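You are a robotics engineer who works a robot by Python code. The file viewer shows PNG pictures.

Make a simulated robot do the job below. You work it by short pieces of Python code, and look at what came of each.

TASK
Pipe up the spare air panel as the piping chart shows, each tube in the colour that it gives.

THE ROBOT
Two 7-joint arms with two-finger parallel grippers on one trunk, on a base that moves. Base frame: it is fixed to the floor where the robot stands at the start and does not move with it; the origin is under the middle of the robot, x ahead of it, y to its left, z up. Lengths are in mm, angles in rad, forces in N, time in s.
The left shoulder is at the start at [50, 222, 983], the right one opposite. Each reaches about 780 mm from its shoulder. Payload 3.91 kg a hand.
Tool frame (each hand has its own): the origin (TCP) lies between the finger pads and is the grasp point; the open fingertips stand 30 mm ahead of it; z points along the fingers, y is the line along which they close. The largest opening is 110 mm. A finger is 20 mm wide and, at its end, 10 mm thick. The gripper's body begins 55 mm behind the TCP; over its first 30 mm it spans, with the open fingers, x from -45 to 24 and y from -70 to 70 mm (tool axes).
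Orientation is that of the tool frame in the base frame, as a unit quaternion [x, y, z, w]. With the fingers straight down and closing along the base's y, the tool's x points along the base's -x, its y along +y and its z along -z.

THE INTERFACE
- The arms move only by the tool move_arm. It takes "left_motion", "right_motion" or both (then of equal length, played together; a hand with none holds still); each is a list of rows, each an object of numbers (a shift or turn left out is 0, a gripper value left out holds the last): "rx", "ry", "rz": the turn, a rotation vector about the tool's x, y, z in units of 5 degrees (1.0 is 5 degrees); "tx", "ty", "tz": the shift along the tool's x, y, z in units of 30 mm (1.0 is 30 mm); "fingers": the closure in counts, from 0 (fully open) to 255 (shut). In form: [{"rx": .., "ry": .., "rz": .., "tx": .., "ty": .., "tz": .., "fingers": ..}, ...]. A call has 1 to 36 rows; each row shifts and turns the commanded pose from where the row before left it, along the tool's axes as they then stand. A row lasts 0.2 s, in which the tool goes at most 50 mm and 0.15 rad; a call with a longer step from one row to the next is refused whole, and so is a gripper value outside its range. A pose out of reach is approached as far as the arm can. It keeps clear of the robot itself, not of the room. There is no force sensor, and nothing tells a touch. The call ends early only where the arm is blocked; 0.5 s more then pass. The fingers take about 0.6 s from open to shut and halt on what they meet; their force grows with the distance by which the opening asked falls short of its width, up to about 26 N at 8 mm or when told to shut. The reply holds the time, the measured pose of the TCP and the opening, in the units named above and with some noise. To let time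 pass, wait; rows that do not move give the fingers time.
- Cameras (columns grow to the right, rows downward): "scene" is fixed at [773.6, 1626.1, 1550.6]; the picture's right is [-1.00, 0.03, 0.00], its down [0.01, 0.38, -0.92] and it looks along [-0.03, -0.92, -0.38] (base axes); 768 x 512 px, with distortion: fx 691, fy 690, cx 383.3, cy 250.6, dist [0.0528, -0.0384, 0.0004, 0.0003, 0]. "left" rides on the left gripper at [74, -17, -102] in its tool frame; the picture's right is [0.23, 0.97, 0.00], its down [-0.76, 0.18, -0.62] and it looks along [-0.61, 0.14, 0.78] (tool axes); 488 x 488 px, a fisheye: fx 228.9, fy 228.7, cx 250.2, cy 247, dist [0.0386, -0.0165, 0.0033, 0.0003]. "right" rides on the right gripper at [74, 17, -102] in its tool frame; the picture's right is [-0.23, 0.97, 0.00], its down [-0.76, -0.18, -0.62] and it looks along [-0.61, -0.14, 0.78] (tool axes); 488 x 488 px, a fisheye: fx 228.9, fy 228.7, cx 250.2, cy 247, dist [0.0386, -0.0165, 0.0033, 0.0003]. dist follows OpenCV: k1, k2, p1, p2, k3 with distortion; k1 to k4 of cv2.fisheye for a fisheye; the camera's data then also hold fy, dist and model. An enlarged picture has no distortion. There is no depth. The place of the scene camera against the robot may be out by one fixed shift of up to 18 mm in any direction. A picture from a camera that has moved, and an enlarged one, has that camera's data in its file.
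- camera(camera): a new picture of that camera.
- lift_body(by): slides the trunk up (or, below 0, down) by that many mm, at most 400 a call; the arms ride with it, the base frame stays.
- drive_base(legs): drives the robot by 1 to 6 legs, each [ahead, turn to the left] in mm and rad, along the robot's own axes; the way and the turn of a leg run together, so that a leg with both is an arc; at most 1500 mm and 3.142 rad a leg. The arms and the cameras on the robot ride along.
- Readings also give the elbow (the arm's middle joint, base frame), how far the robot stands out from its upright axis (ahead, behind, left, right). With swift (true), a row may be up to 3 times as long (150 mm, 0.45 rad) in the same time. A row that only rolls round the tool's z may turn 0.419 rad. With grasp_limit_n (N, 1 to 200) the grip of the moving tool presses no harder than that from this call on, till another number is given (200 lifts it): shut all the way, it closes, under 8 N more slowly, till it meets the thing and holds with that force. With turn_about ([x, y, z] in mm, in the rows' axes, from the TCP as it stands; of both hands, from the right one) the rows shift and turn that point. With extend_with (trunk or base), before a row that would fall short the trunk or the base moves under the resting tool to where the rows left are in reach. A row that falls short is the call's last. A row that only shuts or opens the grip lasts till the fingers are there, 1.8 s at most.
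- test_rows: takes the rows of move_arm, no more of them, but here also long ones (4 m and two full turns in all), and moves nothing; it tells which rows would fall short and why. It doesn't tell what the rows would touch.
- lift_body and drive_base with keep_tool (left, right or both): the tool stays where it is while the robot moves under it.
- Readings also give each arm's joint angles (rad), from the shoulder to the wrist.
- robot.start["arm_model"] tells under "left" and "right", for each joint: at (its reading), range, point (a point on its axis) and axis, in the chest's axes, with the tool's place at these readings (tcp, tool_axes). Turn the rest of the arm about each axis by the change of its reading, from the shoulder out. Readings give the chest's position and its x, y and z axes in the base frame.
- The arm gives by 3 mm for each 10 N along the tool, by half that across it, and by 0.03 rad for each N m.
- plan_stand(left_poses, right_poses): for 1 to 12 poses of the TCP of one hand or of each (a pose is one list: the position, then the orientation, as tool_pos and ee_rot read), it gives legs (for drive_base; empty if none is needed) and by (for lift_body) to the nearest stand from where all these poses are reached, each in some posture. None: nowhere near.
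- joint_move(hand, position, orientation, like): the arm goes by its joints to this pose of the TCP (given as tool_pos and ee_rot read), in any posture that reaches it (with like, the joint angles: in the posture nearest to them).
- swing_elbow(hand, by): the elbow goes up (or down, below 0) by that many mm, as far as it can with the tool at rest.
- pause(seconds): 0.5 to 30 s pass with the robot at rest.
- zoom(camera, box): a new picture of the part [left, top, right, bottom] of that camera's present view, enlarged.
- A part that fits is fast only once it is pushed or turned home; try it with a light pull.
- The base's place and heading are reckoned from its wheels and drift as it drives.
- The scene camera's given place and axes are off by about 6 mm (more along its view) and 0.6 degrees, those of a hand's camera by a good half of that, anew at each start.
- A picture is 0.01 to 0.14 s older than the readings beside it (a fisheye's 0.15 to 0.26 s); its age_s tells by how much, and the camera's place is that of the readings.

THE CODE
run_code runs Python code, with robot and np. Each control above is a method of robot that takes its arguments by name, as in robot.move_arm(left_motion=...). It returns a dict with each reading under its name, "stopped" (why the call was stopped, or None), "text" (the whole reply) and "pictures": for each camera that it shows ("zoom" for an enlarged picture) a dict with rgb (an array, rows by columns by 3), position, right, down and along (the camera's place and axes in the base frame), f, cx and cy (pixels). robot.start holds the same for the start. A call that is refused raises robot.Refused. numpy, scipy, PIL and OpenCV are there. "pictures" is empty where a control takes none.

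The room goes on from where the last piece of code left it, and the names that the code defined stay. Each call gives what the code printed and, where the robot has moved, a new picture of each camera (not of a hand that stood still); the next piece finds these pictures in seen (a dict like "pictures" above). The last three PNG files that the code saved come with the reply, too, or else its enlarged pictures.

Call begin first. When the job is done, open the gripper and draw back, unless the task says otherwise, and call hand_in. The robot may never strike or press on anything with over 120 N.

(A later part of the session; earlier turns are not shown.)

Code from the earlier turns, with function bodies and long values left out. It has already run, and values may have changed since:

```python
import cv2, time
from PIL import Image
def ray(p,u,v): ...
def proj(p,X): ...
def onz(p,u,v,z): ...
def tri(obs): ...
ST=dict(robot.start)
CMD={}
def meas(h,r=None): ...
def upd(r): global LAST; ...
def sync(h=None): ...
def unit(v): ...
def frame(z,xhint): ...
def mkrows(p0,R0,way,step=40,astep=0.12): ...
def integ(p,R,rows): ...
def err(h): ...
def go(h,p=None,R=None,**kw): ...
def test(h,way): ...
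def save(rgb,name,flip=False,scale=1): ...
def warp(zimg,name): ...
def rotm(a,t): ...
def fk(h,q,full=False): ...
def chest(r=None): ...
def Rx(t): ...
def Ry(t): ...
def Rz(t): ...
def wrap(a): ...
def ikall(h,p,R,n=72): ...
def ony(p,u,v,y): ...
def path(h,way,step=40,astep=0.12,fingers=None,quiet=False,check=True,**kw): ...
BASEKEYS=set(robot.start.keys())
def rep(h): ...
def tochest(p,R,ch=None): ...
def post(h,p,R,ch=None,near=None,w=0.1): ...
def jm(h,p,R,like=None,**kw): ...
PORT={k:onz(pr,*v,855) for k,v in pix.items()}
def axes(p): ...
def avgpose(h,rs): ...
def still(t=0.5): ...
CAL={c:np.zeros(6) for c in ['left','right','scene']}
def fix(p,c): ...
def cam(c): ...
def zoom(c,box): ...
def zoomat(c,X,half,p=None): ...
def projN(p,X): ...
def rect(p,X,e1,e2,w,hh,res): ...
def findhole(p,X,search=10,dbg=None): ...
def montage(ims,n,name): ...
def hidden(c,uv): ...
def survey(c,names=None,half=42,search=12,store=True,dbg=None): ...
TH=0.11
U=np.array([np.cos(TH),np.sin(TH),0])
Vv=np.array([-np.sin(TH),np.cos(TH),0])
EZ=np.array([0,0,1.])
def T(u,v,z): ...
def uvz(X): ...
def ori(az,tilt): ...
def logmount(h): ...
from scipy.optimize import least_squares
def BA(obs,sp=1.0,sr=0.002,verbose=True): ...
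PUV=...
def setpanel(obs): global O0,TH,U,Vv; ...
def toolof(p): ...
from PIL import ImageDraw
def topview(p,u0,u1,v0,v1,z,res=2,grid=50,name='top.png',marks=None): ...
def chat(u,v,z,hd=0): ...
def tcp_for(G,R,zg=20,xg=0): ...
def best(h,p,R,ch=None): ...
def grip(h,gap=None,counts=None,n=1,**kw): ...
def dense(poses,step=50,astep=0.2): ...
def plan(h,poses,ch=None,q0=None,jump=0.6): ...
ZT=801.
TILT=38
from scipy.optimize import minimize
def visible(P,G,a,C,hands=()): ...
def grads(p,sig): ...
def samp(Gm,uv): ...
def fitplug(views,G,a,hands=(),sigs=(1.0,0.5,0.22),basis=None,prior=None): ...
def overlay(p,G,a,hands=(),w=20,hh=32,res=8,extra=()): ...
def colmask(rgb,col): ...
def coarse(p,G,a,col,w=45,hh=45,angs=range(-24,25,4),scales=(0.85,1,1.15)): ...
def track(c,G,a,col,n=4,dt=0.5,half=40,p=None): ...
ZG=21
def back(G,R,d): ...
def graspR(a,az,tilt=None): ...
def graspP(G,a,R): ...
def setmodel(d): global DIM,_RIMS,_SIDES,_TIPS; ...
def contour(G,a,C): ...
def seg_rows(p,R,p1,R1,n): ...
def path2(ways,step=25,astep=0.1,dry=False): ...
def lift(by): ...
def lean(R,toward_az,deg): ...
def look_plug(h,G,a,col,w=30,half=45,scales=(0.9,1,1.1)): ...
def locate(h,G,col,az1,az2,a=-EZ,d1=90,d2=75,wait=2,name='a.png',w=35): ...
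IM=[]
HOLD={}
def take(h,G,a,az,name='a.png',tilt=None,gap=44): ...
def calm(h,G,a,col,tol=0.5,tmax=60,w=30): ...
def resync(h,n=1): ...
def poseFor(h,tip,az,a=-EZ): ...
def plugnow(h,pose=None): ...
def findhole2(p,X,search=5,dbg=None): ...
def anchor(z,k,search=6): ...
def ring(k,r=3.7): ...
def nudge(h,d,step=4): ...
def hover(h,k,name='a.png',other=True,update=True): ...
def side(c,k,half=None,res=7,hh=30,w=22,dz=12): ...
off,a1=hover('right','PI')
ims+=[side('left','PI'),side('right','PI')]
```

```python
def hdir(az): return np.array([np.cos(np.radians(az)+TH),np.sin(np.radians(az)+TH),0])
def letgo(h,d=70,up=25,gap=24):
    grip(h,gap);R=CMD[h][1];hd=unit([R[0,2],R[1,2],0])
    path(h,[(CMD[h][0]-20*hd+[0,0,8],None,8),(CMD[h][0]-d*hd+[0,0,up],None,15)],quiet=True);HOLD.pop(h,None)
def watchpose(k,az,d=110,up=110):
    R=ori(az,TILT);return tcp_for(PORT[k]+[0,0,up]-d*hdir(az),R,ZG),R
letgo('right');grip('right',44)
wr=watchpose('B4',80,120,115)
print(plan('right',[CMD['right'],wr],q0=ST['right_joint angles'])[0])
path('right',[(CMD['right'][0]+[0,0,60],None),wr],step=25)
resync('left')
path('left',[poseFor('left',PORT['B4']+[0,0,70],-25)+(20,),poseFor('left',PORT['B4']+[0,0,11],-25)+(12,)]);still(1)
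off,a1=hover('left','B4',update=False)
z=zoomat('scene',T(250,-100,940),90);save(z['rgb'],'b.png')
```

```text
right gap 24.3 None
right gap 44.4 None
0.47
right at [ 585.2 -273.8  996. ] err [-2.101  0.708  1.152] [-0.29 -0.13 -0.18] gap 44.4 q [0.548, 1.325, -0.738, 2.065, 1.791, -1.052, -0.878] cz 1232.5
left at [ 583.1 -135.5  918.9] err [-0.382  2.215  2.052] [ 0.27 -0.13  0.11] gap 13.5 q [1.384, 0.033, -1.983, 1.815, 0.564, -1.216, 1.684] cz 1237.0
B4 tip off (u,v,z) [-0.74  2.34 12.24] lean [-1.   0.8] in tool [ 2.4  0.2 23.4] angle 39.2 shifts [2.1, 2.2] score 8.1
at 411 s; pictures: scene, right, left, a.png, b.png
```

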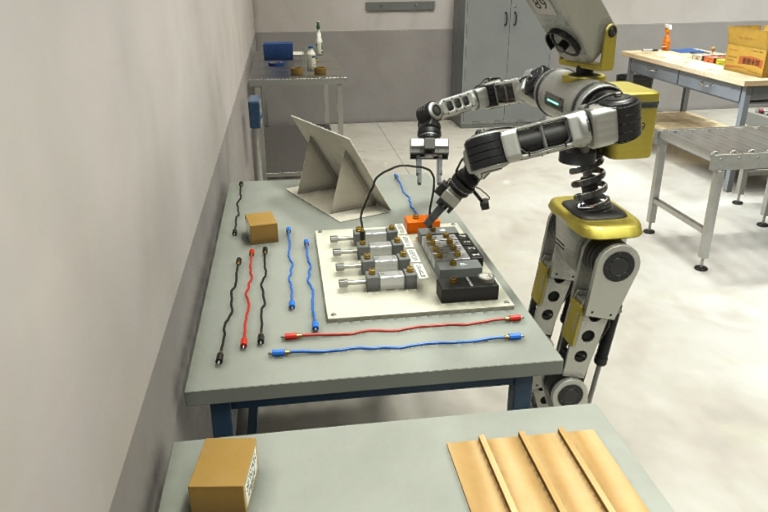

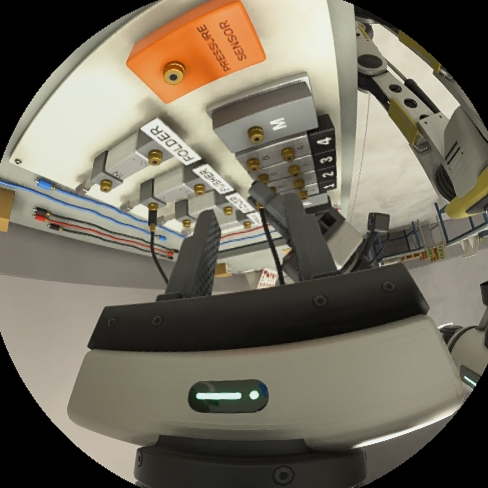

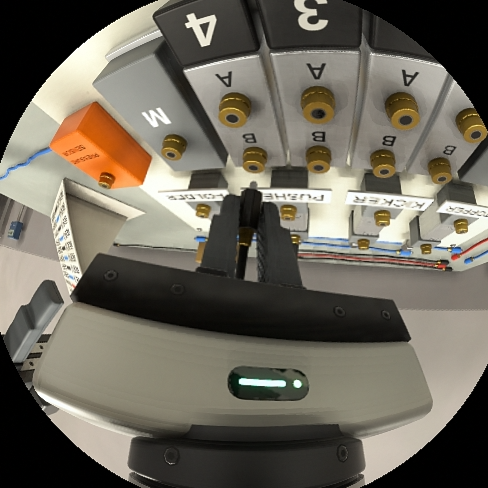

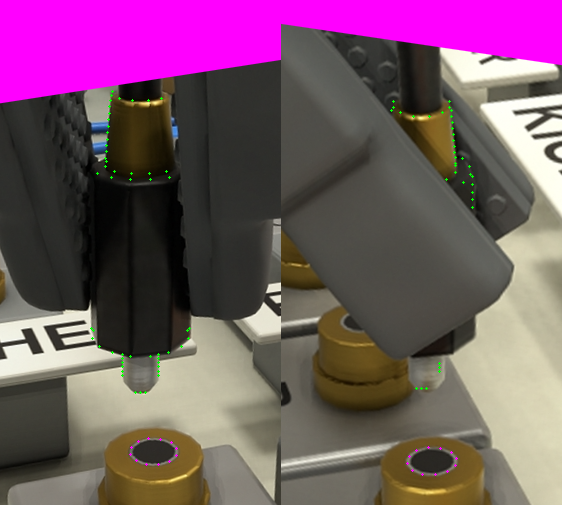

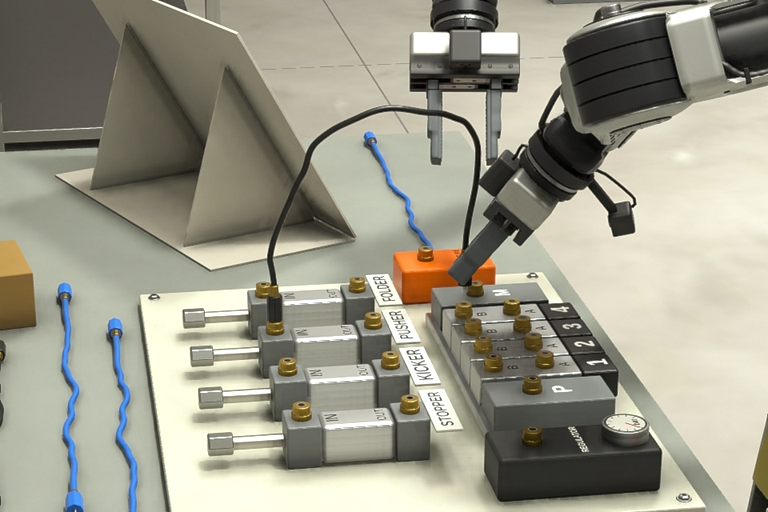

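```python
PD=np.array([7.8,7.5,8.8,12.])
def portcontour(X,C,pd=None):
    r1,h1,r2,h2=PD if pd is None else pd
    w=unit((X-C)*[1,1,0]);n=np.cross(EZ,w);P=[];Tn=[]
    for sg in (1,-1):
        for z in np.linspace(-1,-h1+0.7,7): P.append(X+sg*r1*n+z*EZ);Tn.append(EZ)
        for z in np.linspace(-h1-0.7,-h2+0.5,4): P.append(X+sg*r2*n+z*EZ);Tn.append(EZ)
    for z,r,lim in [(-0.3,r1,1.3),(-h1,r1,1.1),(-h1-0.3,r2,1.1),(-h2,r2,1.2)]:
        for t in np.linspace(-lim,lim,13 if z>-h2 else 25):
            d=-np.cos(t)*w+np.sin(t)*n;P.append(X+r*d+z*EZ);Tn.append(np.cross(EZ,d))
    return np.array(P),np.array(Tn)
def edgescore(p,Gm,P,Tn):
    uv=projN(p,P);t=projN(p,P+0.2*Tn)-uv;t=np.nan_to_num(t/(np.linalg.norm(t,axis=1,keepdims=True)+1e-9));g=samp(Gm,uv)
    return np.sqrt(np.linalg.norm(-g[:,:3]*t[:,1:]+g[:,3:]*t[:,:1],axis=1)+4).mean()
def anchor2(z,k,rng=4):
    X=PORT[k];wv=unit(X-z['position']);n=unit(np.cross(EZ,wv));e=np.cross(wv,n);ppm=np.linalg.norm(projN(z,X+n)-projN(z,X))
    P,Tn=portcontour(X,z['position']);Gm=grads(z,max(0.8,0.3*ppm));g=np.arange(-rng,rng+.01,0.33)
    S=np.array([[edgescore(z,Gm,P+a*n+b*e,Tn) for a in g] for b in g]);j,i=np.unravel_index(S.argmax(),S.shape)
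    s=minimize(lambda x:-edgescore(z,Gm,P+x[0]*n+x[1]*e,Tn),[g[i],g[j]],method='Nelder-Mead',options=dict(initial_simplex=np.array([g[i],g[j]])+np.array([[0,0],[.2,0],[0,.2]]),xatol=0.02))
    q=dict(z);q['shift']=-(s.x[0]*n+s.x[1]*e);q['position']=z['position']+q['shift'];q['score']=-s.fun;return q
qs_=[anchor(zoomat(c,PORT['B4']+[0,0,5],hf),'B4') for c,hf in (('left',45),('right',30))]
Gs_=[grads(q,1.5) for q in qs_]
s=minimize(lambda pd:-sum(edgescore(q,g,*portcontour(PORT['B4'],q['position'],pd)) for q,g in zip(qs_,Gs_)),PD,method='Nelder-Mead',options=dict(initial_simplex=np.vstack([PD,PD+0.4*np.eye(4)])));print(s.x,s.fun)
PD=s.x
def portov(q,k,G=None,a=-EZ,hands=(),res=7):
    G=PORT[k]+[0,0,13] if G is None else G
    return overlay(q,G,a,hands,w=18,hh=33,res=res,extra=portcontour(PORT[k],q['position'])[0])
print([anchor2(q,'B4')['shift'] for q in qs_])
save(np.hstack([portov(q,'B4',res=10) for q in qs_]),'a.png')
```

```text
[ 7.936  7.722  8.657 12.58 ] -13.892262914138083
[array([ 0.01 , -0.064,  0.034]), array([-0.009,  0.023,  0.033])]
at 411 s; pictures: a.png
```

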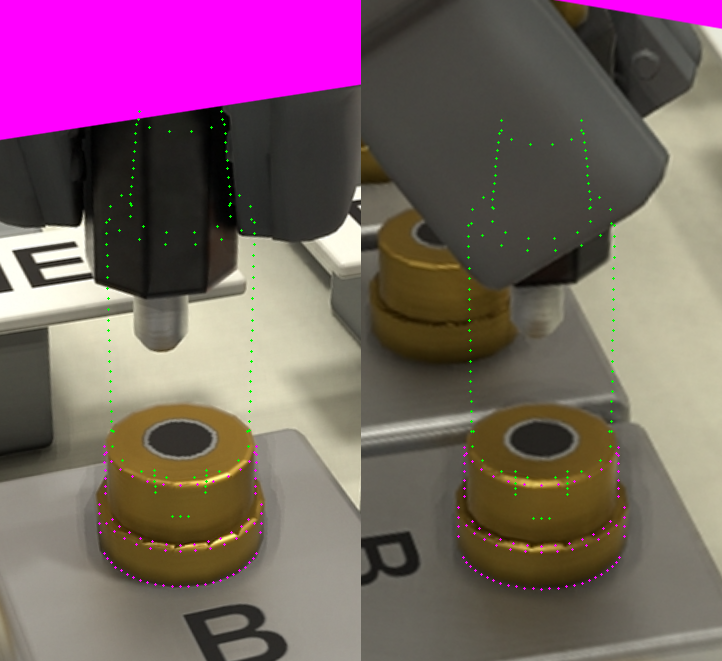

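```python
def seatgap(h,k):
    z=zoomat(h,PORT[k]+[0,0,16],58);q=anchor2(z,k);Pt,Rt=toolof(z);Pt=Pt+q['shift'];G,a=plugnow(h,(Pt,Rt));hands=[(Pt,Rt,14)]
    G1,a1,s=fitplug([q],G,a,hands=hands,sigs=(0.6,0.25),basis=np.r_[a,0,0,0][None])
    o=q['position'];d=G1-o;t=((PORT[k]-o)[:2]@d[:2])/(d[:2]@d[:2]);Y=o+t*d
    return Y[2]-13-PORT[k][2],float(np.linalg.norm((Y-PORT[k])[:2])),float((G1-G)@a),portov(q,k,G1,a1,hands,res=6)
DONE={}
def centre(h,k,other=True,name='a.png'):
    off,a1=hover(h,k,name,other,update=False)
    for it in range(6):
        if off[2]<4.2 and np.linalg.norm(off[:2])<0.85: return off
        assert np.linalg.norm(off[:2])<9 and off[2]<22
        tz=5.5 if off[2]>8 else (max(off[2]-1.7,1.8) if off[2]>2.3 else off[2])
        g=1.0 if np.linalg.norm(off[:2])>1.5 else 0.8
        nudge(h,[-g*off[0],-g*off[1],tz-off[2]]);still(0.6);off,a1=hover(h,k,name,other,update=other)
    assert np.linalg.norm(off[:2])<1.1
    return off
def pushhome(h,k,off,name='a.png'):
    z0=CMD[h][0][2]-off[2]-9   # commanded height at which the plug would just be seated
    nudge(h,[-0.5*off[0],-0.5*off[1],-off[2]-5],2);still(0.5);g,lat,slip,im=seatgap(h,k);log=['entered: gap %.1f lat %.1f slip %.1f'%(g,lat,slip)]
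    if g>7.0 or lat>1.6:
        IM.append(im);savecat(IM,name);nudge(h,[0,0,9]);raise RuntimeError('stem did not enter: '+log[0])
    for over in (6.5,8.5,10.5,12):
        nudge(h,[0,0,z0-over-CMD[h][0][2]],2);still(0.5);g,lat,slip,im=seatgap(h,k);log.append('over %.1f: gap %.1f slip %.1f'%(over,g,slip))
        if g<0.8: break
    if g<0.8: nudge(h,[0,0,-1],2)
    nudge(h,[0,0,z0+slip+3-CMD[h][0][2]],3);still(0.5);g2,lat,slip2,im=seatgap(h,k);log.append('pulled: gap %.1f slip %.1f'%(g2,slip2))
    nudge(h,[0,0,-3],3);IM.append(im);savecat(IM,name);print(k,' | '.join(log))
    if g2>0.9: raise RuntimeError('not seated')
    DONE[k]=g2
def savecat(ims,name):
    H=max(i.shape[0] for i in ims);save(np.hstack([np.pad(i,((0,H-i.shape[0]),(0,0),(0,0))) for i in ims]),name)
off=centre('left','B4');pushhome('left','B4',off)
```

```text
B4 tip off (u,v,z) [-0.66  2.33 12.26] lean [-0.9  0.8] in tool [ 2.3  0.2 23.4] angle 39.1 shifts [2.1, 2.2] score 8.0
B4 tip off (u,v,z) [-1.52  0.44  5.82] lean [-2.8  1.3] in tool [ 2.5  0.3 23.7] angle 41.0 shifts [2.3, 2.2] score 8.3
B4 tip off (u,v,z) [0.65 0.35 4.01] lean [-2.3  1. ] in tool [ 2.6  0.2 23.2] angle 40.5 shifts [2.7, 2.2] score 8.4
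Traceback (most recent call last):
  File "code50", line 33, in <module>
    off=centre('left','B4');pushhome('left','B4',off)
                            ~~~~~~~~^^^^^^^^^^^^^^^^^
  File "code50", line 22, in pushhome
    IM.append(im);savecat(IM,name);nudge(h,[0,0,9]);raise RuntimeError('stem did not enter: '+log[0])
                                                    ^^^^^^^^^^^^^^^^^^^^^^^^^^^^^^^^^^^^^^^^^^^^^^^^^
RuntimeError: stem did not enter: entered: gap 9.3 lat 0.5 slip 0.1
at 416 s; pictures: scene, left, a.png
```

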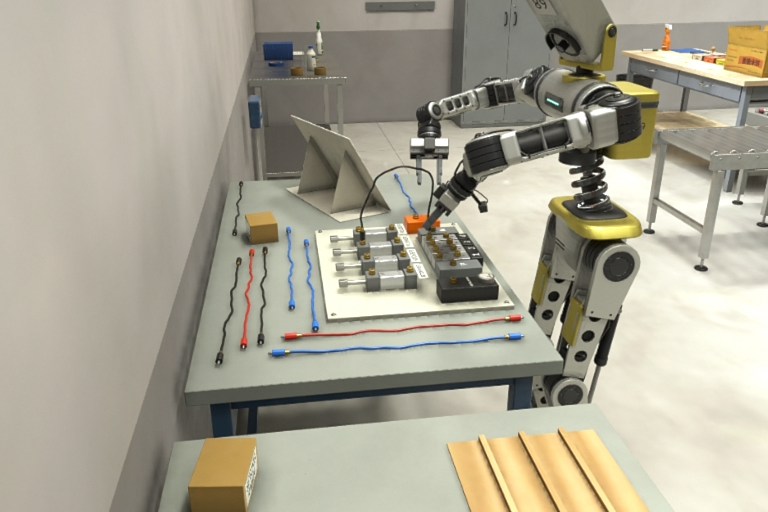

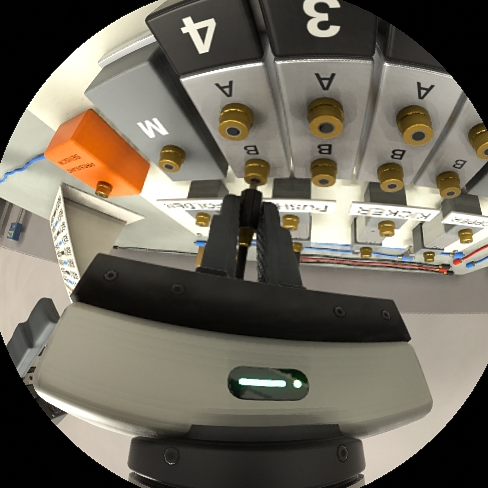

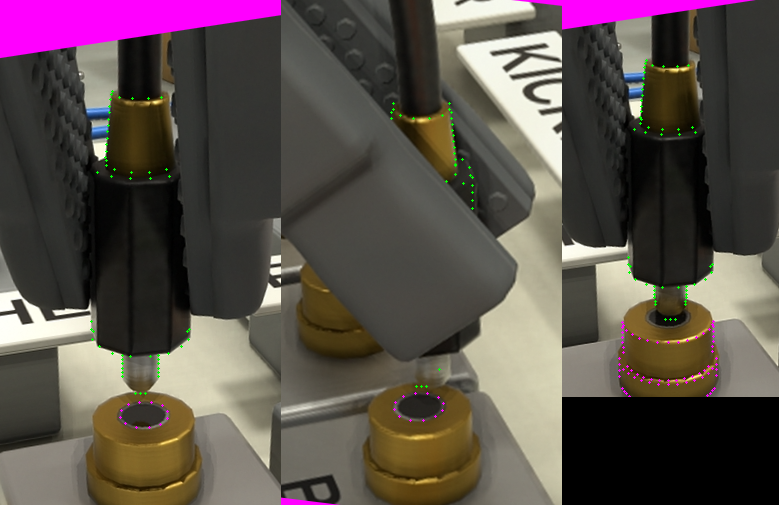

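```python
def visible(P,G,a,C,hands=()):
    D=C-P;D/=np.linalg.norm(D,axis=1,keepdims=True);t=np.arange(0.8,130,0.8)
    X=P[:,None]+D[:,None]*t[None,:,None];d=X-(G+22*a);s=-(d@a);r=np.linalg.norm(d+s[...,None]*a,axis=2)
    hid=(((s>9.15)&(s<34.85)&(r<6.85))|((s>=34.85)&(s<44.9)&(r<4.7-0.09*(s-35)))|((s>0.5)&(s<9.15)&(r<2.5))|((s>44.9)&(s<60)&(r<2.9))).any(1)
    for (Pt,Rt,gap) in hands:
        Y=(X-Pt)@Rt;ay=np.abs(Y[...,1])-gap/2;th=np.where(Y[...,2]>0,9.5,14.5)
        hid|=((np.abs(Y[...,0])<10)&(ay>-0.8)&(ay<th)&(Y[...,2]<29.7)&(Y[...,2]>-55)&(np.abs(Y[...,0])+Y[...,2]+np.maximum(0,ay-6)<38)).any(1)
        hid|=((Y[...,0]<21)&(Y[...,0]>-24)&(np.abs(Y[...,1])<70)&(Y[...,2]<-54)&(Y[...,2]>-110)).any(1)
    return ~hid
def hover(h,k,name='a.png',other=True,update=True):
    o='left' if h=='right' else 'right';X=PORT[k]+[0,0,22]
    p1=cam(h);z1=zoomat(h,X,60,p1);q1=anchor2(z1,k,5)
    Pt,Rt=toolof(z1);Pt=Pt+q1['shift'];views=[q1];hands=[(Pt,Rt,14)];G,a=plugnow(h,(Pt,Rt))
    if other:
        p2=cam(o);dist=np.linalg.norm(X-p2['position']);z2=zoomat(o,X,max(22,int(9000/dist)),p2);views.append(anchor2(z2,k,6))
    an0=np.arctan2(a@Rt[:,0],a@Rt[:,2])
    pri=lambda G_,a_:600*(a_@Rt[:,1])**2+60*(np.arctan2(a_@Rt[:,0],a_@Rt[:,2])-an0)**2+0.005*np.sum((G_-G)**2)
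    rs=[fitplug(views,G+dd*unit(G-q1['position']),a,hands=hands,sigs=(0.9,0.45,0.22),prior=pri) for dd in ((-1.5,1.5) if other else (0,))]
    G1,a1,s=max(rs,key=lambda r:r[2]);off=G1+22*a1-PORT[k]
    print(k,'tip',np.array([off@U,off@Vv,off[2]]).round(2),'lean',np.degrees([a1@U,a1@Vv]).round(1),'in tool',(Rt.T@(G1-Pt)).round(1),'%.1f'%np.degrees(np.arctan2(a1@Rt[:,0],a1@Rt[:,2])),'shifts',[round(float(np.linalg.norm(v['shift'])),1) for v in views],'port',[round(float(v['score']),1) for v in views],'fit %.1f'%s)
    IM[:]=[portov(v,k,G1,a1,hands) for v in views];savecat(IM,name)
    if update: HOLD[h]=(Rt.T@(G1-Pt),Rt.T@a1)
    return off,a1
def overlay(p,G,a,hands=(),w=20,hh=32,res=8,extra=(),dz=0):
    wv=unit(G-p['position']);e=unit(a-wv*(a@wv));n=np.cross(e,wv);Cn=G+dz*e
    im=rect(p,Cn,n,e,w,hh,res).copy();P,Tn,W=contour(G,a,p['position']);P=P[visible(P,G,a,p['position'],hands)]
    for X,c in [(x,(0,255,0)) for x in P]+[(x,(255,0,255)) for x in extra]:
        d=X-p['position'];Y=p['position']+d*((G-p['position'])@wv)/(d@wv)-Cn
        cv2.circle(im,(int(round((Y@n+w)*res)),int(round((Y@e+hh)*res))),1,c,-1)
    return im
def portov(q,k,G=None,a=-EZ,hands=(),res=7):
    G=PORT[k]+[0,0,13] if G is None else G
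    return overlay(q,G,a,hands,w=17,hh=32,res=res,extra=portcontour(PORT[k],q['position'])[0],dz=8)
HOLD['left']=(HOLD['left'][0],np.array([np.sin(np.radians(38.5)),0,np.cos(np.radians(38.5))]))
wr=watchpose('B4',85,120,70);go('right',*wr,step=15);still(0.5)
off,a1=hover('left','B4')
```

```text
right at [ 597.6 -274.6  951.4] err [-1.295  0.138  1.552] [-0.03  0.01  0.1 ] gap 44.4 q [0.536, 1.211, -0.784, 1.915, 1.773, -1.096, -1.058] cz 1228.7
B4 tip [ 2.67 -1.59  2.87] lean [-0.2  0.3] in tool [ 2.   0.3 24.1] 38.2 shifts [1.6, 1.3] port [7.5, 6.7] fit 8.1
at 418 s; pictures: scene, right, a.png
```

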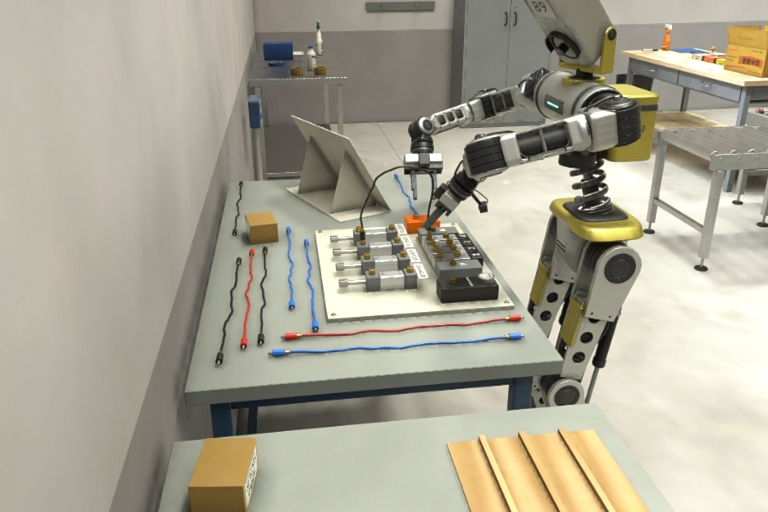

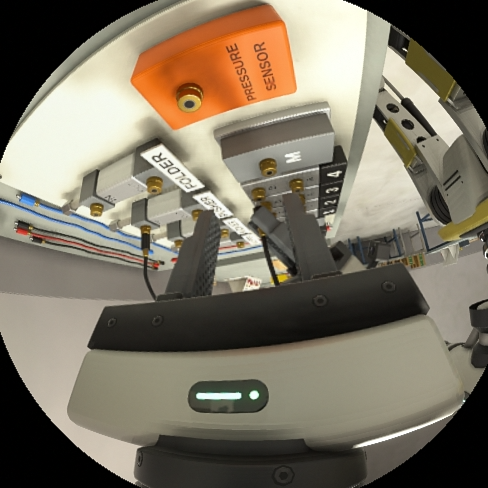

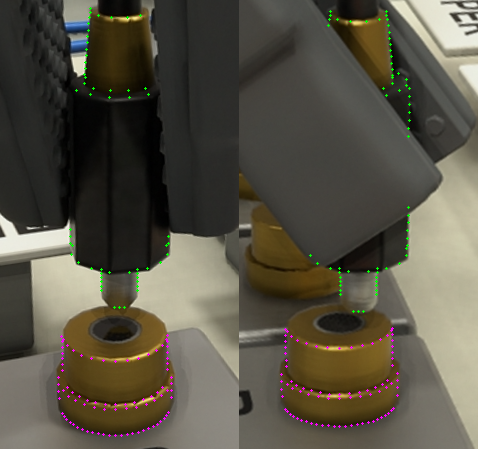

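```python
def centre(h,k,other=True,name='a.png',tol=0.7):
    off,a1=hover(h,k,name,other,update=False)
    for it in range(8):
        if off[2]<4.0 and np.linalg.norm(off[:2])<tol: return off
        assert np.linalg.norm(off[:2])<9 and off[2]<22
        tz=5.5 if off[2]>8 else (max(off[2]-1.7,1.8) if off[2]>2.3 else max(off[2],1.5))
        g=1.0 if np.linalg.norm(off[:2])>1.5 else 0.8
        nudge(h,[-g*off[0],-g*off[1],tz-off[2]]);still(0.6);off,a1=hover(h,k,name,other,update=other)
    assert np.linalg.norm(off[:2])<1.0
    return off
off=centre('left','B4');pushhome('left','B4',off)
```

```text
B4 tip [ 2.66 -1.59  2.87] lean [-0.2  0.3] in tool [ 2.   0.3 24.1] 38.2 shifts [1.6, 1.3] port [7.7, 6.7] fit 8.3
B4 tip [-0.08 -0.16  1.52] lean [-0.2  0.2] in tool [ 2.   0.3 24.8] 38.1 shifts [1.1, 1.2] port [7.5, 6.8] fit 8.6
B4 entered: gap 6.6 lat 0.2 slip -0.6 | over 6.5: gap -0.8 slip -0.0 | pulled: gap -0.6 slip 0.1
at 425 s; pictures: scene, left, a.png
```

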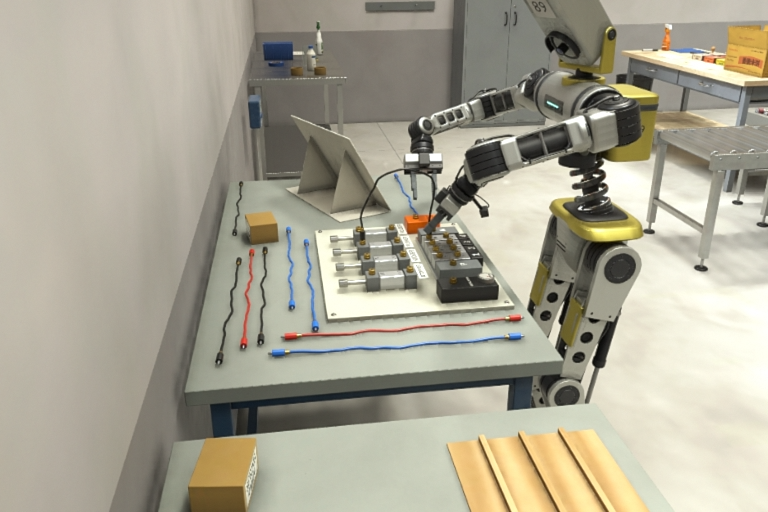

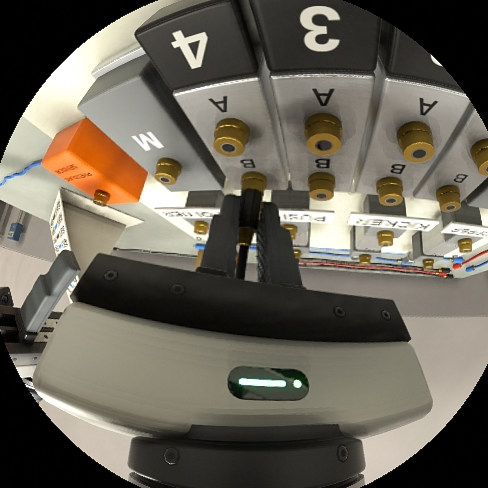

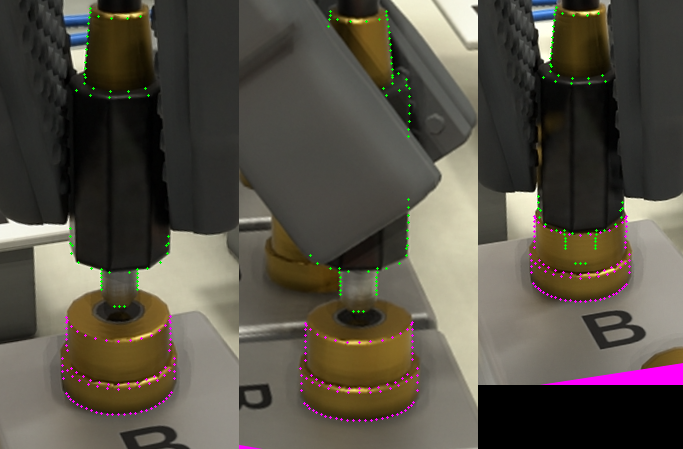

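```python
letgo('left',d=60,up=30)
path2([{'left':(T(90,20,1080),ori(-55,TILT)),'right':(T(130,-330,1060),ori(65,TILT))}]);still(2)
z=zoomat('scene',T(250,-100,940),90);save(z['rgb'],'b.png')
```

```text
left gap 24.4 None
left at [ 509.5   30.1 1078.3] err [ 1.297  0.592 -1.7  ] [0.03 0.   0.34] gap 24.4 q [2.011, 0.927, -2.033, 2.512, 1.166, -0.773, 0.806] cz 1229.9
right at [ 586.6 -316.  1064. ] err [-0.146 -2.097  4.   ] [-0.23 -0.19 -0.21] gap 44.4 q [0.56, 1.609, -0.642, 2.169, 1.957, -0.937, -0.7] cz 1229.9
at 432 s; pictures: scene, right, left, b.png
```

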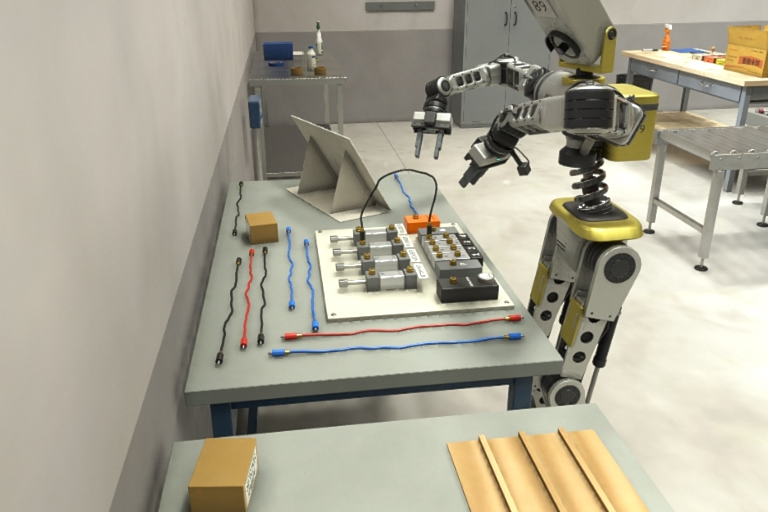

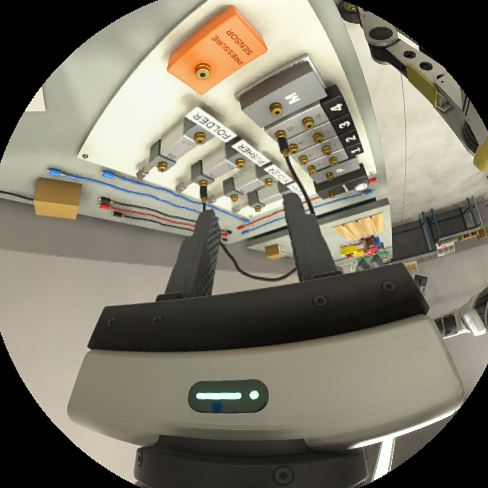

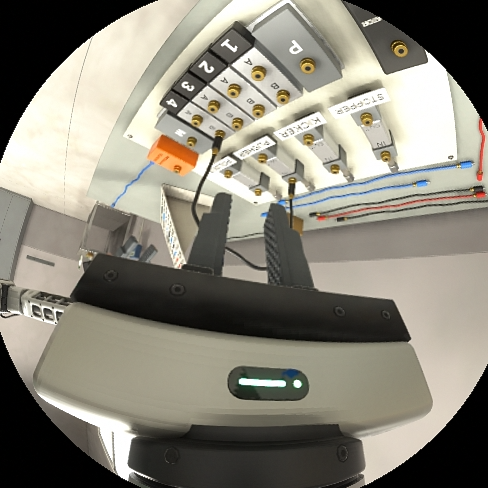

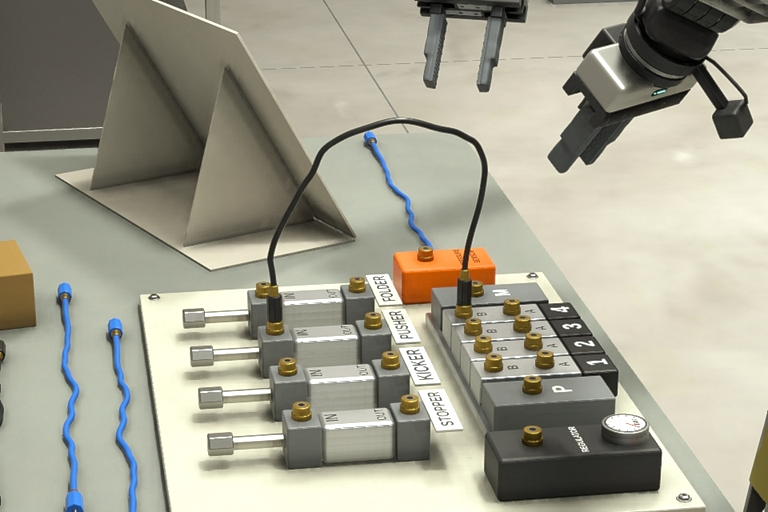

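```python
resync('left');resync('right')
path2([{'left':(T(330,160,1120),ori(-15,25)),'right':(T(330,-380,1130),ori(15,30))}]);still()
pl=cam('left');pr=cam('right')
def mosaic(c,p,u0,u1,v0,v1,z,res,tiles,half,grid=50,name='top.png'):
    base=topview(p,u0,u1,v0,v1,z,res,1e5,None).astype(float)
    for t in tiles:
        zz_=zoomat(c,T(t[0],t[1],z),half,p);im=topview(zz_,u0,u1,v0,v1,z,res,1e5,None)
        ok=~((im[...,0]>200)&(im[...,1]<60)&(im[...,2]>200));ok=cv2.erode(ok.astype(np.uint8),np.ones((5,5)))>0;base[ok]=im[ok]
    im=Image.fromarray(base.astype(np.uint8));d=ImageDraw.Draw(im,'RGBA')
    for u in np.arange(np.ceil(u0/grid)*grid,u1+1,grid):
        y=(u1-u)*res;d.line([(0,y),(im.width,y)],fill=(0,160,0,90));d.text((2,y),'%g'%u,fill=(0,90,0,255))
    for v in np.arange(np.ceil(v0/grid)*grid,v1+1,grid):
        x=(v1-v)*res;d.line([(x,0),(x,im.height)],fill=(0,160,0,90));d.text((x+2,2),'%g'%v,fill=(0,90,0,255))
    im.save(name)
mosaic('left',pl,440,780,-200,440,805,1.8,[(600,300),(600,100),(600,-100)],55,name='a.png')
mosaic('right',pr,400,780,-1000,-150,805,1.4,[(620,-260),(650,-450),(700,-750)],55,name='b.png')
```

```text
left at [ 732.   198.  1120.5] err [0.791 2.756 0.5  ] [0.15 0.21 0.09] gap 24.4 q [2.035, 0.726, -2.053, 1.536, 1.716, -1.045, 0.503] cz 1229.9
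right at [ 790.4 -339.8 1130.9] err [-0.656  1.629  0.9  ] [-0.03  0.03  0.11] gap 44.4 q [1.157, 0.899, -0.728, 1.546, 1.168, -1.545, 0.183] cz 1229.9
at 435 s; pictures: scene, right, left, a.png, b.png
```

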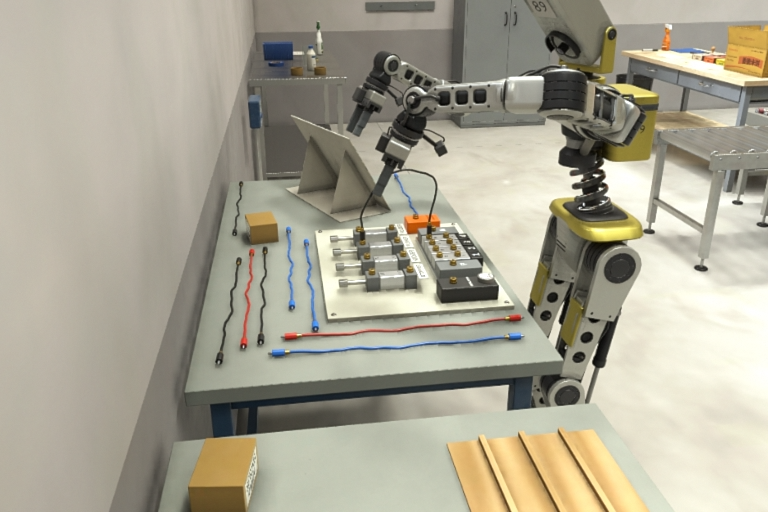

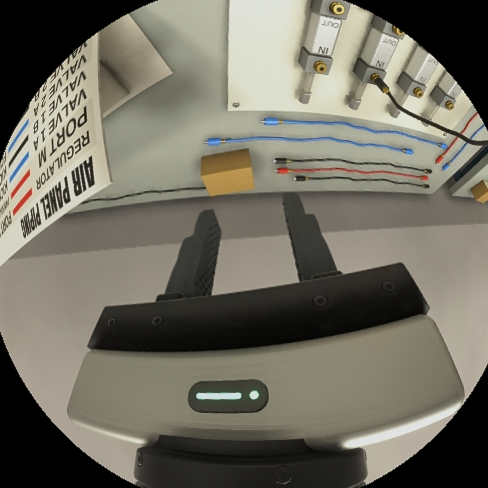

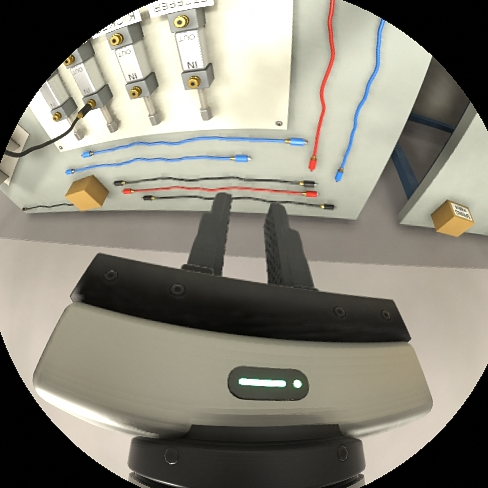

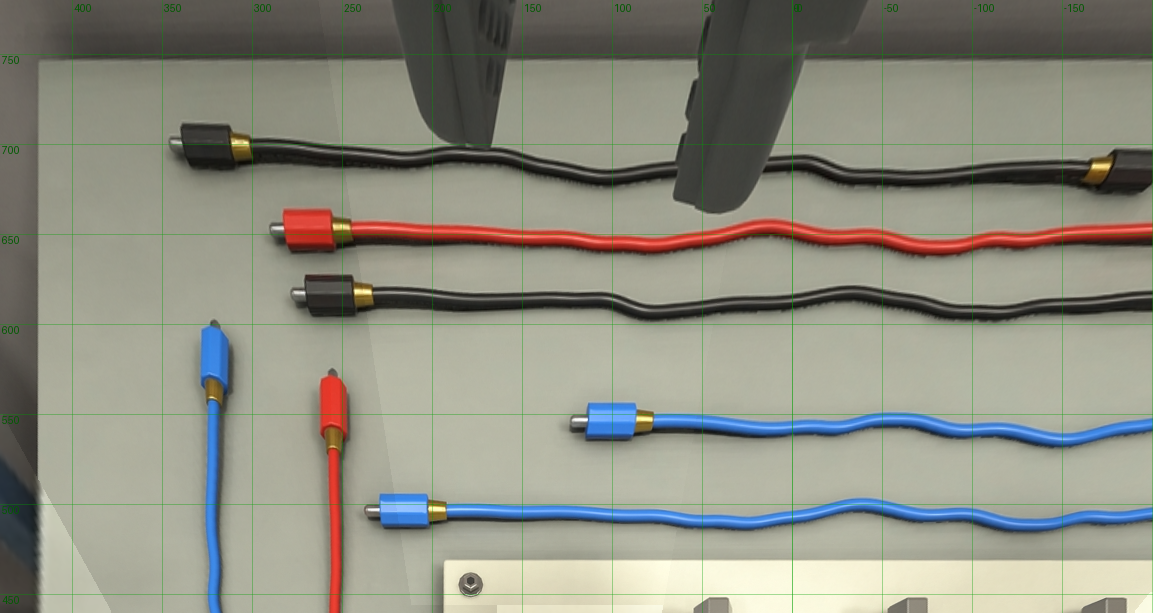

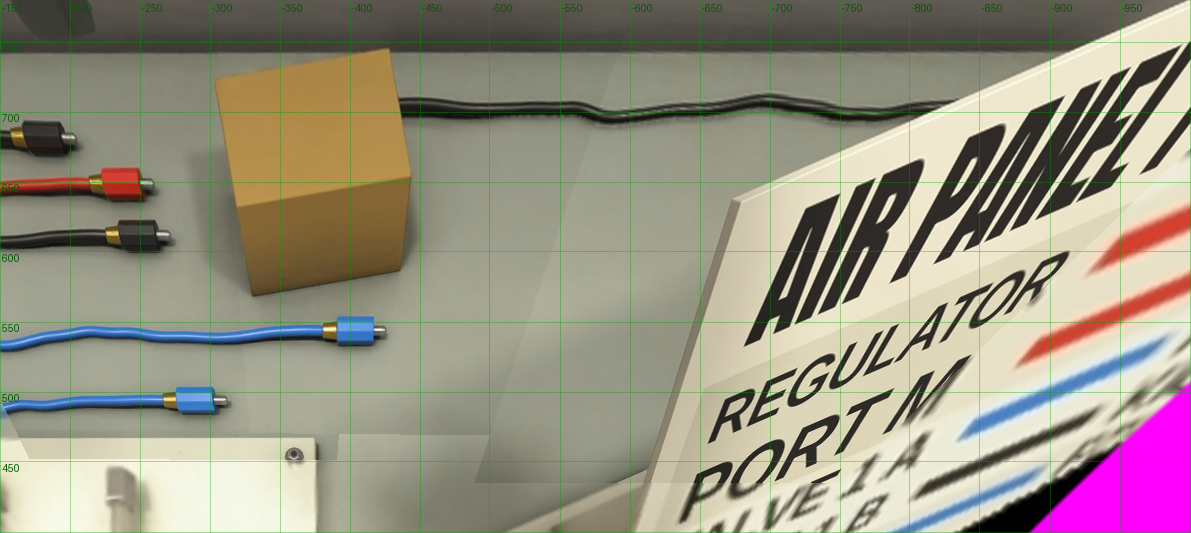

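```python
clk=dict(FI=(262,286),FO=(358,281),PO=(373,316),KO=(390,355),KI=(287,361),SO=(410,399),SI=(301,405),SEN=(426,250),M=(477,285),A4=(511,302),A3=(522,319),A2=(533,336),A1=(544,354),B3=(474,322),B2=(484,340),B1=(494,358),P=(532,379),REG=(532,430))
zsc=z
def rs_(x):
    CAL['scene']=x;q=fix(zsc,'scene');return np.r_[np.concatenate([proj(q,PORT[k])-np.array(v) for k,v in clk.items()])/0.7,x[:3]/12,x[3:]/0.012]
s=least_squares(rs_,np.zeros(6),x_scale=[1,1,1,.001,.001,.001]);CAL['scene']=s.x;print(s.x[:3],np.degrees(s.x[3:]),np.abs(s.fun[:-6]).max()*0.7)
q=fix(zsc,'scene');SCN=(uvz(q['position']),Rz(TH).T@axes(q))
_fix=fix
def fix(p,c):
    q=_fix(p,c)
    if c=='scene': q['position']=T(*SCN[0]);q['right'],q['down'],q['along']=(Rz(TH)@SCN[1]).T
    return q
def fromchest(p,az,tilt):
    c,C=chest();hd=np.degrees(np.arctan2(C[1,0],C[0,0])-TH);return c+C@np.array(p,float),ori(az+hd,tilt)
def travel(z=110):
    for h,s in (('left',1),('right',-1)):
        p,R=fromchest([480,260*s,z],-10*s,50)
        try: go(h,p,R,quiet=True)
        except RuntimeError as e: print('travel by joints');jm(h,p,R,w=0.03)
travel();lift(1050-chest()[0][2]);print(ST['left_joint angles'],ST['right_joint angles'],uvz(chest()[0]),ST['stands out'])
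zl=zoom('scene',[440,180,740,440])
def sideview(p,v,u0,u1,z0,z1,res,name):
    im=Image.fromarray(rect(p,T((u0+u1)/2,v,(z0+z1)/2),-U,-EZ,(u1-u0)/2,(z1-z0)/2,res));d=ImageDraw.Draw(im,'RGBA')
    for u in np.arange(np.ceil(u0/50)*50,u1+1,50): x=(u1-u)*res;d.line([(x,0),(x,im.height)],fill=(0,160,0,120));d.text((x+2,2),'%g'%u,fill=(200,0,0,255))
    for z in np.arange(np.ceil(z0/50)*50,z1+1,50): y=(z1-z)*res;d.line([(0,y),(im.width,y)],fill=(0,160,0,120));d.text((2,y),'%g'%z,fill=(200,0,0,255))
    im.save(name)
sideview(zl,uvz(chest()[0])[1]+150,-500,150,450,1000,1.4,'a.png')
```

```text
[  3.703   9.086 -12.785] [ 0.243 -0.04   0.364] 1.627888594493811
[2.55, 1.075, -1.927, 1.901, 1.634, -1.222, 0.682] [1.522, 0.871, -0.611, 1.901, 1.208, -1.799, 0.597] [-237.951  -58.748 1049.   ] [514.0, 293.0, 544.0, 517.0]
at 441 s; pictures: scene, right, left, a.png
```

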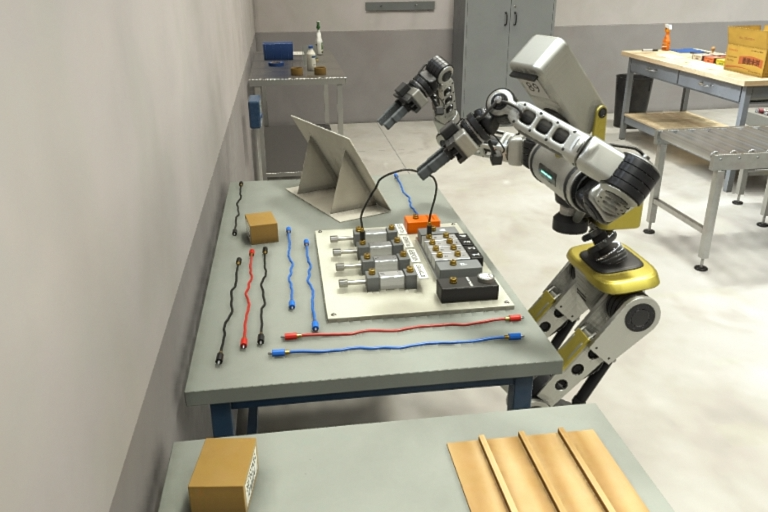

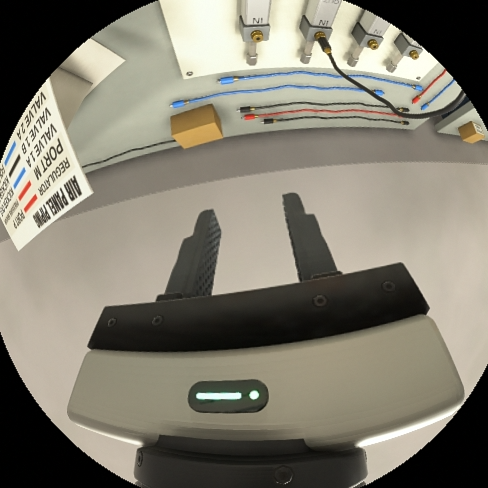

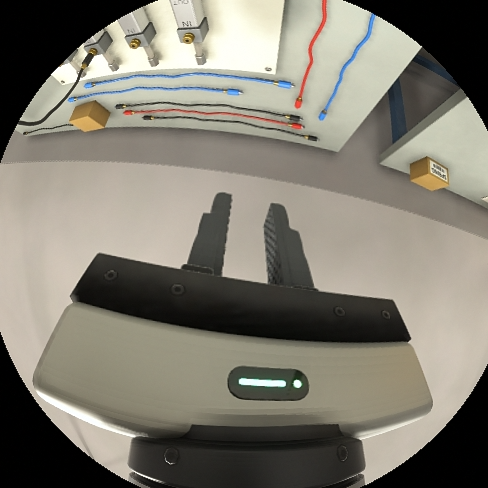

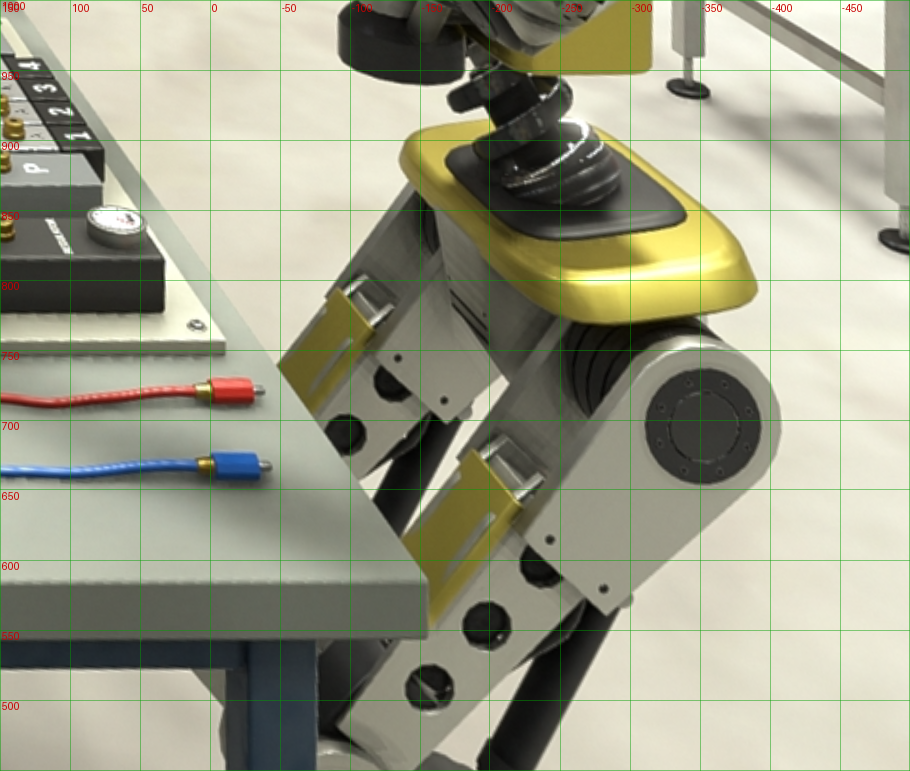

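```python
def basepose():
    x,y,hd=ST['robot x, y, heading'];q=uvz([x,y,0]);return q[0],q[1],np.degrees(wrap(hd-TH))
def clearance(legs):
    u,v,hd=basepose();hd=np.radians(hd);m1=m2=1e9
    hip=np.array([[-175,195],[-175,-195],[30,195],[30,-195]]);posts=np.array([[60,365],[60,-895],[690,365],[690,-895],[90,610]])
    for d,t in legs:
        for i in range(20):
            hd+=t/40;u+=d/20*np.cos(hd);v+=d/20*np.sin(hd);hd+=t/40;R2_=Rz(hd)[:2,:2]
            P=hip@R2_.T+[u,v];m1=min(m1,np.hypot(np.maximum(0,np.maximum(-6-P[:,0],P[:,0]-750)),np.maximum(0,-965-P[:,1])).min())
            L=(posts-[u,v])@R2_;m2=min(m2,np.hypot(np.maximum(0,np.abs(L[:,0])-300),np.maximum(0,np.abs(L[:,1])-280)).min()-30)
    return round(m1),round(m2),(round(u),round(v),round(np.degrees(hd),1))
def legs_to(pts,hd_end):
    """pts: (u,v,+1 forward or -1 backward)"""
    u,v,hd=basepose();hd=np.radians(hd);legs=[]
    for (u1,v1,s) in pts:
        a=np.arctan2(s*(v1-v),s*(u1-u));legs+=[[0,float(wrap(a-hd))],[float(s*np.hypot(u1-u,v1-v)),0]];u,v,hd=u1,v1,a
    legs.append([0,float(wrap(np.radians(hd_end)-hd))]);return [l for l in legs if abs(l[0])>0.5 or abs(l[1])>0.003]
def drive(legs,m1=35,m2=20):
    c=clearance(legs);print('clearance',c);assert c[0]>m1 and c[1]>m2
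    for i in range(0,len(legs),6):
        r=upd(robot.drive_base(legs=legs[i:i+6]));odd={k:r[k] for k in r if k not in BASEKEYS and 'joints allow' not in k}
        if r['stopped'] or odd: print('STOPPED',r['stopped'],odd);break
    still(1);sync();print('base',np.round(basepose(),1))
def reloc(c,names=None,search=14):
    """bench frame anew from the free holes that this camera sees"""
    p=cam(c);out={}
    for k in names or [k for k in PUV if k not in DONE]:
        uv=proj(p,PORT[k]);d=PORT[k]-p['position']
        if hidden(c,uv) or -d[2]/np.linalg.norm(d)<0.4: continue
        f=findhole2(zoomat(c,PORT[k],max(22,int(7000/np.linalg.norm(d))),p),PORT[k],search)
        if f and f[2]>0.7: out[k]=f[0]
    print({k:(uvz(x)[:2]-PUV[k]).round(1).tolist() for k,x in out.items()});assert len(out)>=3;setpanel(out)
def tipcorner(R): return R@np.array([10 if R[2,0]<0 else -10,0,30.]) if abs(R[2,0])>0.02 else R@np.array([0,0,30.])
Rp=ori(-63,40);Pp=T(613,140,ZT-0.5)-tipcorner(Rp)
ch=chat(-195,60,1049,-40)
print(best('left',Pp,Rp,ch),plan('left',[(Pp+[0,0,150]-100*U,Rp),(Pp+[0,0,40],Rp),(Pp,Rp)],ch))
drive(legs_to([(-348,189,-1),(-195,60,1)],-40))
```

```text
(np.float64(0.52), array([ 1.31,  1.07, -1.37,  0.56,  2.15, -1.07, -1.12])) (0.52, array([[ 1.159,  1.472, -0.852,  1.385,  1.813, -1.255, -0.521],
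       [ 1.137,  1.374, -0.878,  1.208,  1.802, -1.217, -0.644],
       [ 1.186,  1.254, -0.962,  0.974,  1.818, -1.188, -0.797],
       [ 1.213,  1.06 , -0.889,  0.613,  1.747, -1.224, -1.006],
       [ 1.122,  1.018, -0.829,  0.556,  1.754, -1.173, -1.077]]))
clearance (40, 88, (-195, 60, np.float64(-40.1)))
base [-198.7   60.9  -40.6]
at 450 s; pictures: scene, right, left
```

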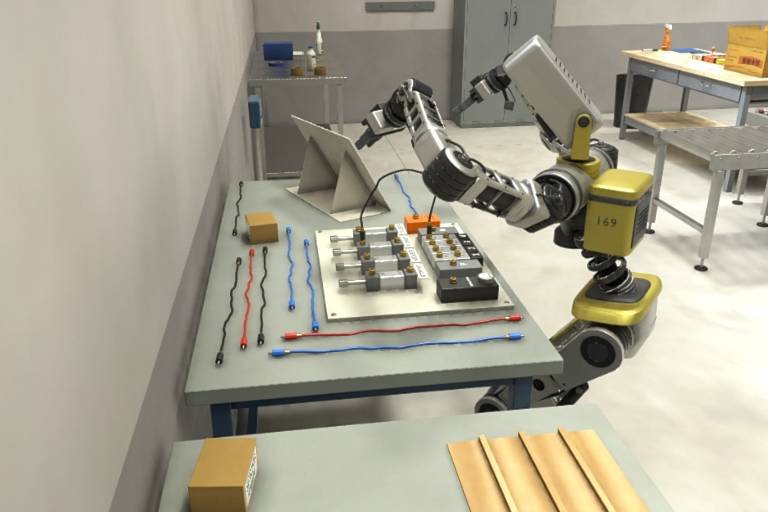

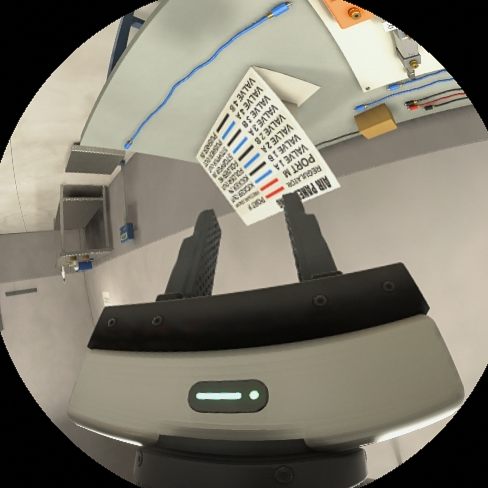

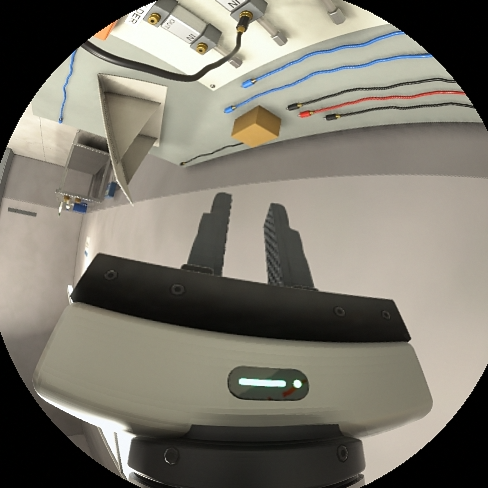

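```python
path('left',[(T(330,120,1160),ori(-60,40)),(T(330,110,1060),ori(-85,25))]);still()
reloc('left',['SI','KI','SO','KO','PO','FI','FO'])
Rp=ori(-63,40);Pp=T(613,140,ZT-0.5)-tipcorner(Rp)
resync('left');grip('left',34)
path('left',[(Pp+[0,0,150]-80*U,Rp),(Pp+[0,0,50],Rp,20)]);still()
p=cam('left');mosaic('left',p,540,720,20,300,805,3.5,[(613,140)],60,20,'a.png')
```

```text
left at [ 735.1  144.4 1062.1] err [-1.651 -1.152  2.1  ] [0.04 0.09 0.26] gap 24.4 q [2.45, 1.491, -1.854, 1.845, 1.97, -1.709, -0.302] cz 1050.5
{'SI': [-2.3, 1.5], 'KI': [-1.6, 0.7], 'SO': [-3.1, 0.9], 'KO': [-2.3, 0.1], 'PO': [-1.6, -0.5]}
panel [418.812  -2.103   0.   ] 0.11820350961270976 res 0.8528503807517448
left gap 34.1 None
left at [1006.6  222.2  879.8] err [ 2.037  3.328 -0.109] [-0.16 -0.28 -0.29] gap 34.1 q [1.679, 1.107, -1.979, 0.597, 2.487, -1.063, -1.136] cz 1049.8
at 457 s; pictures: scene, left, a.png
```

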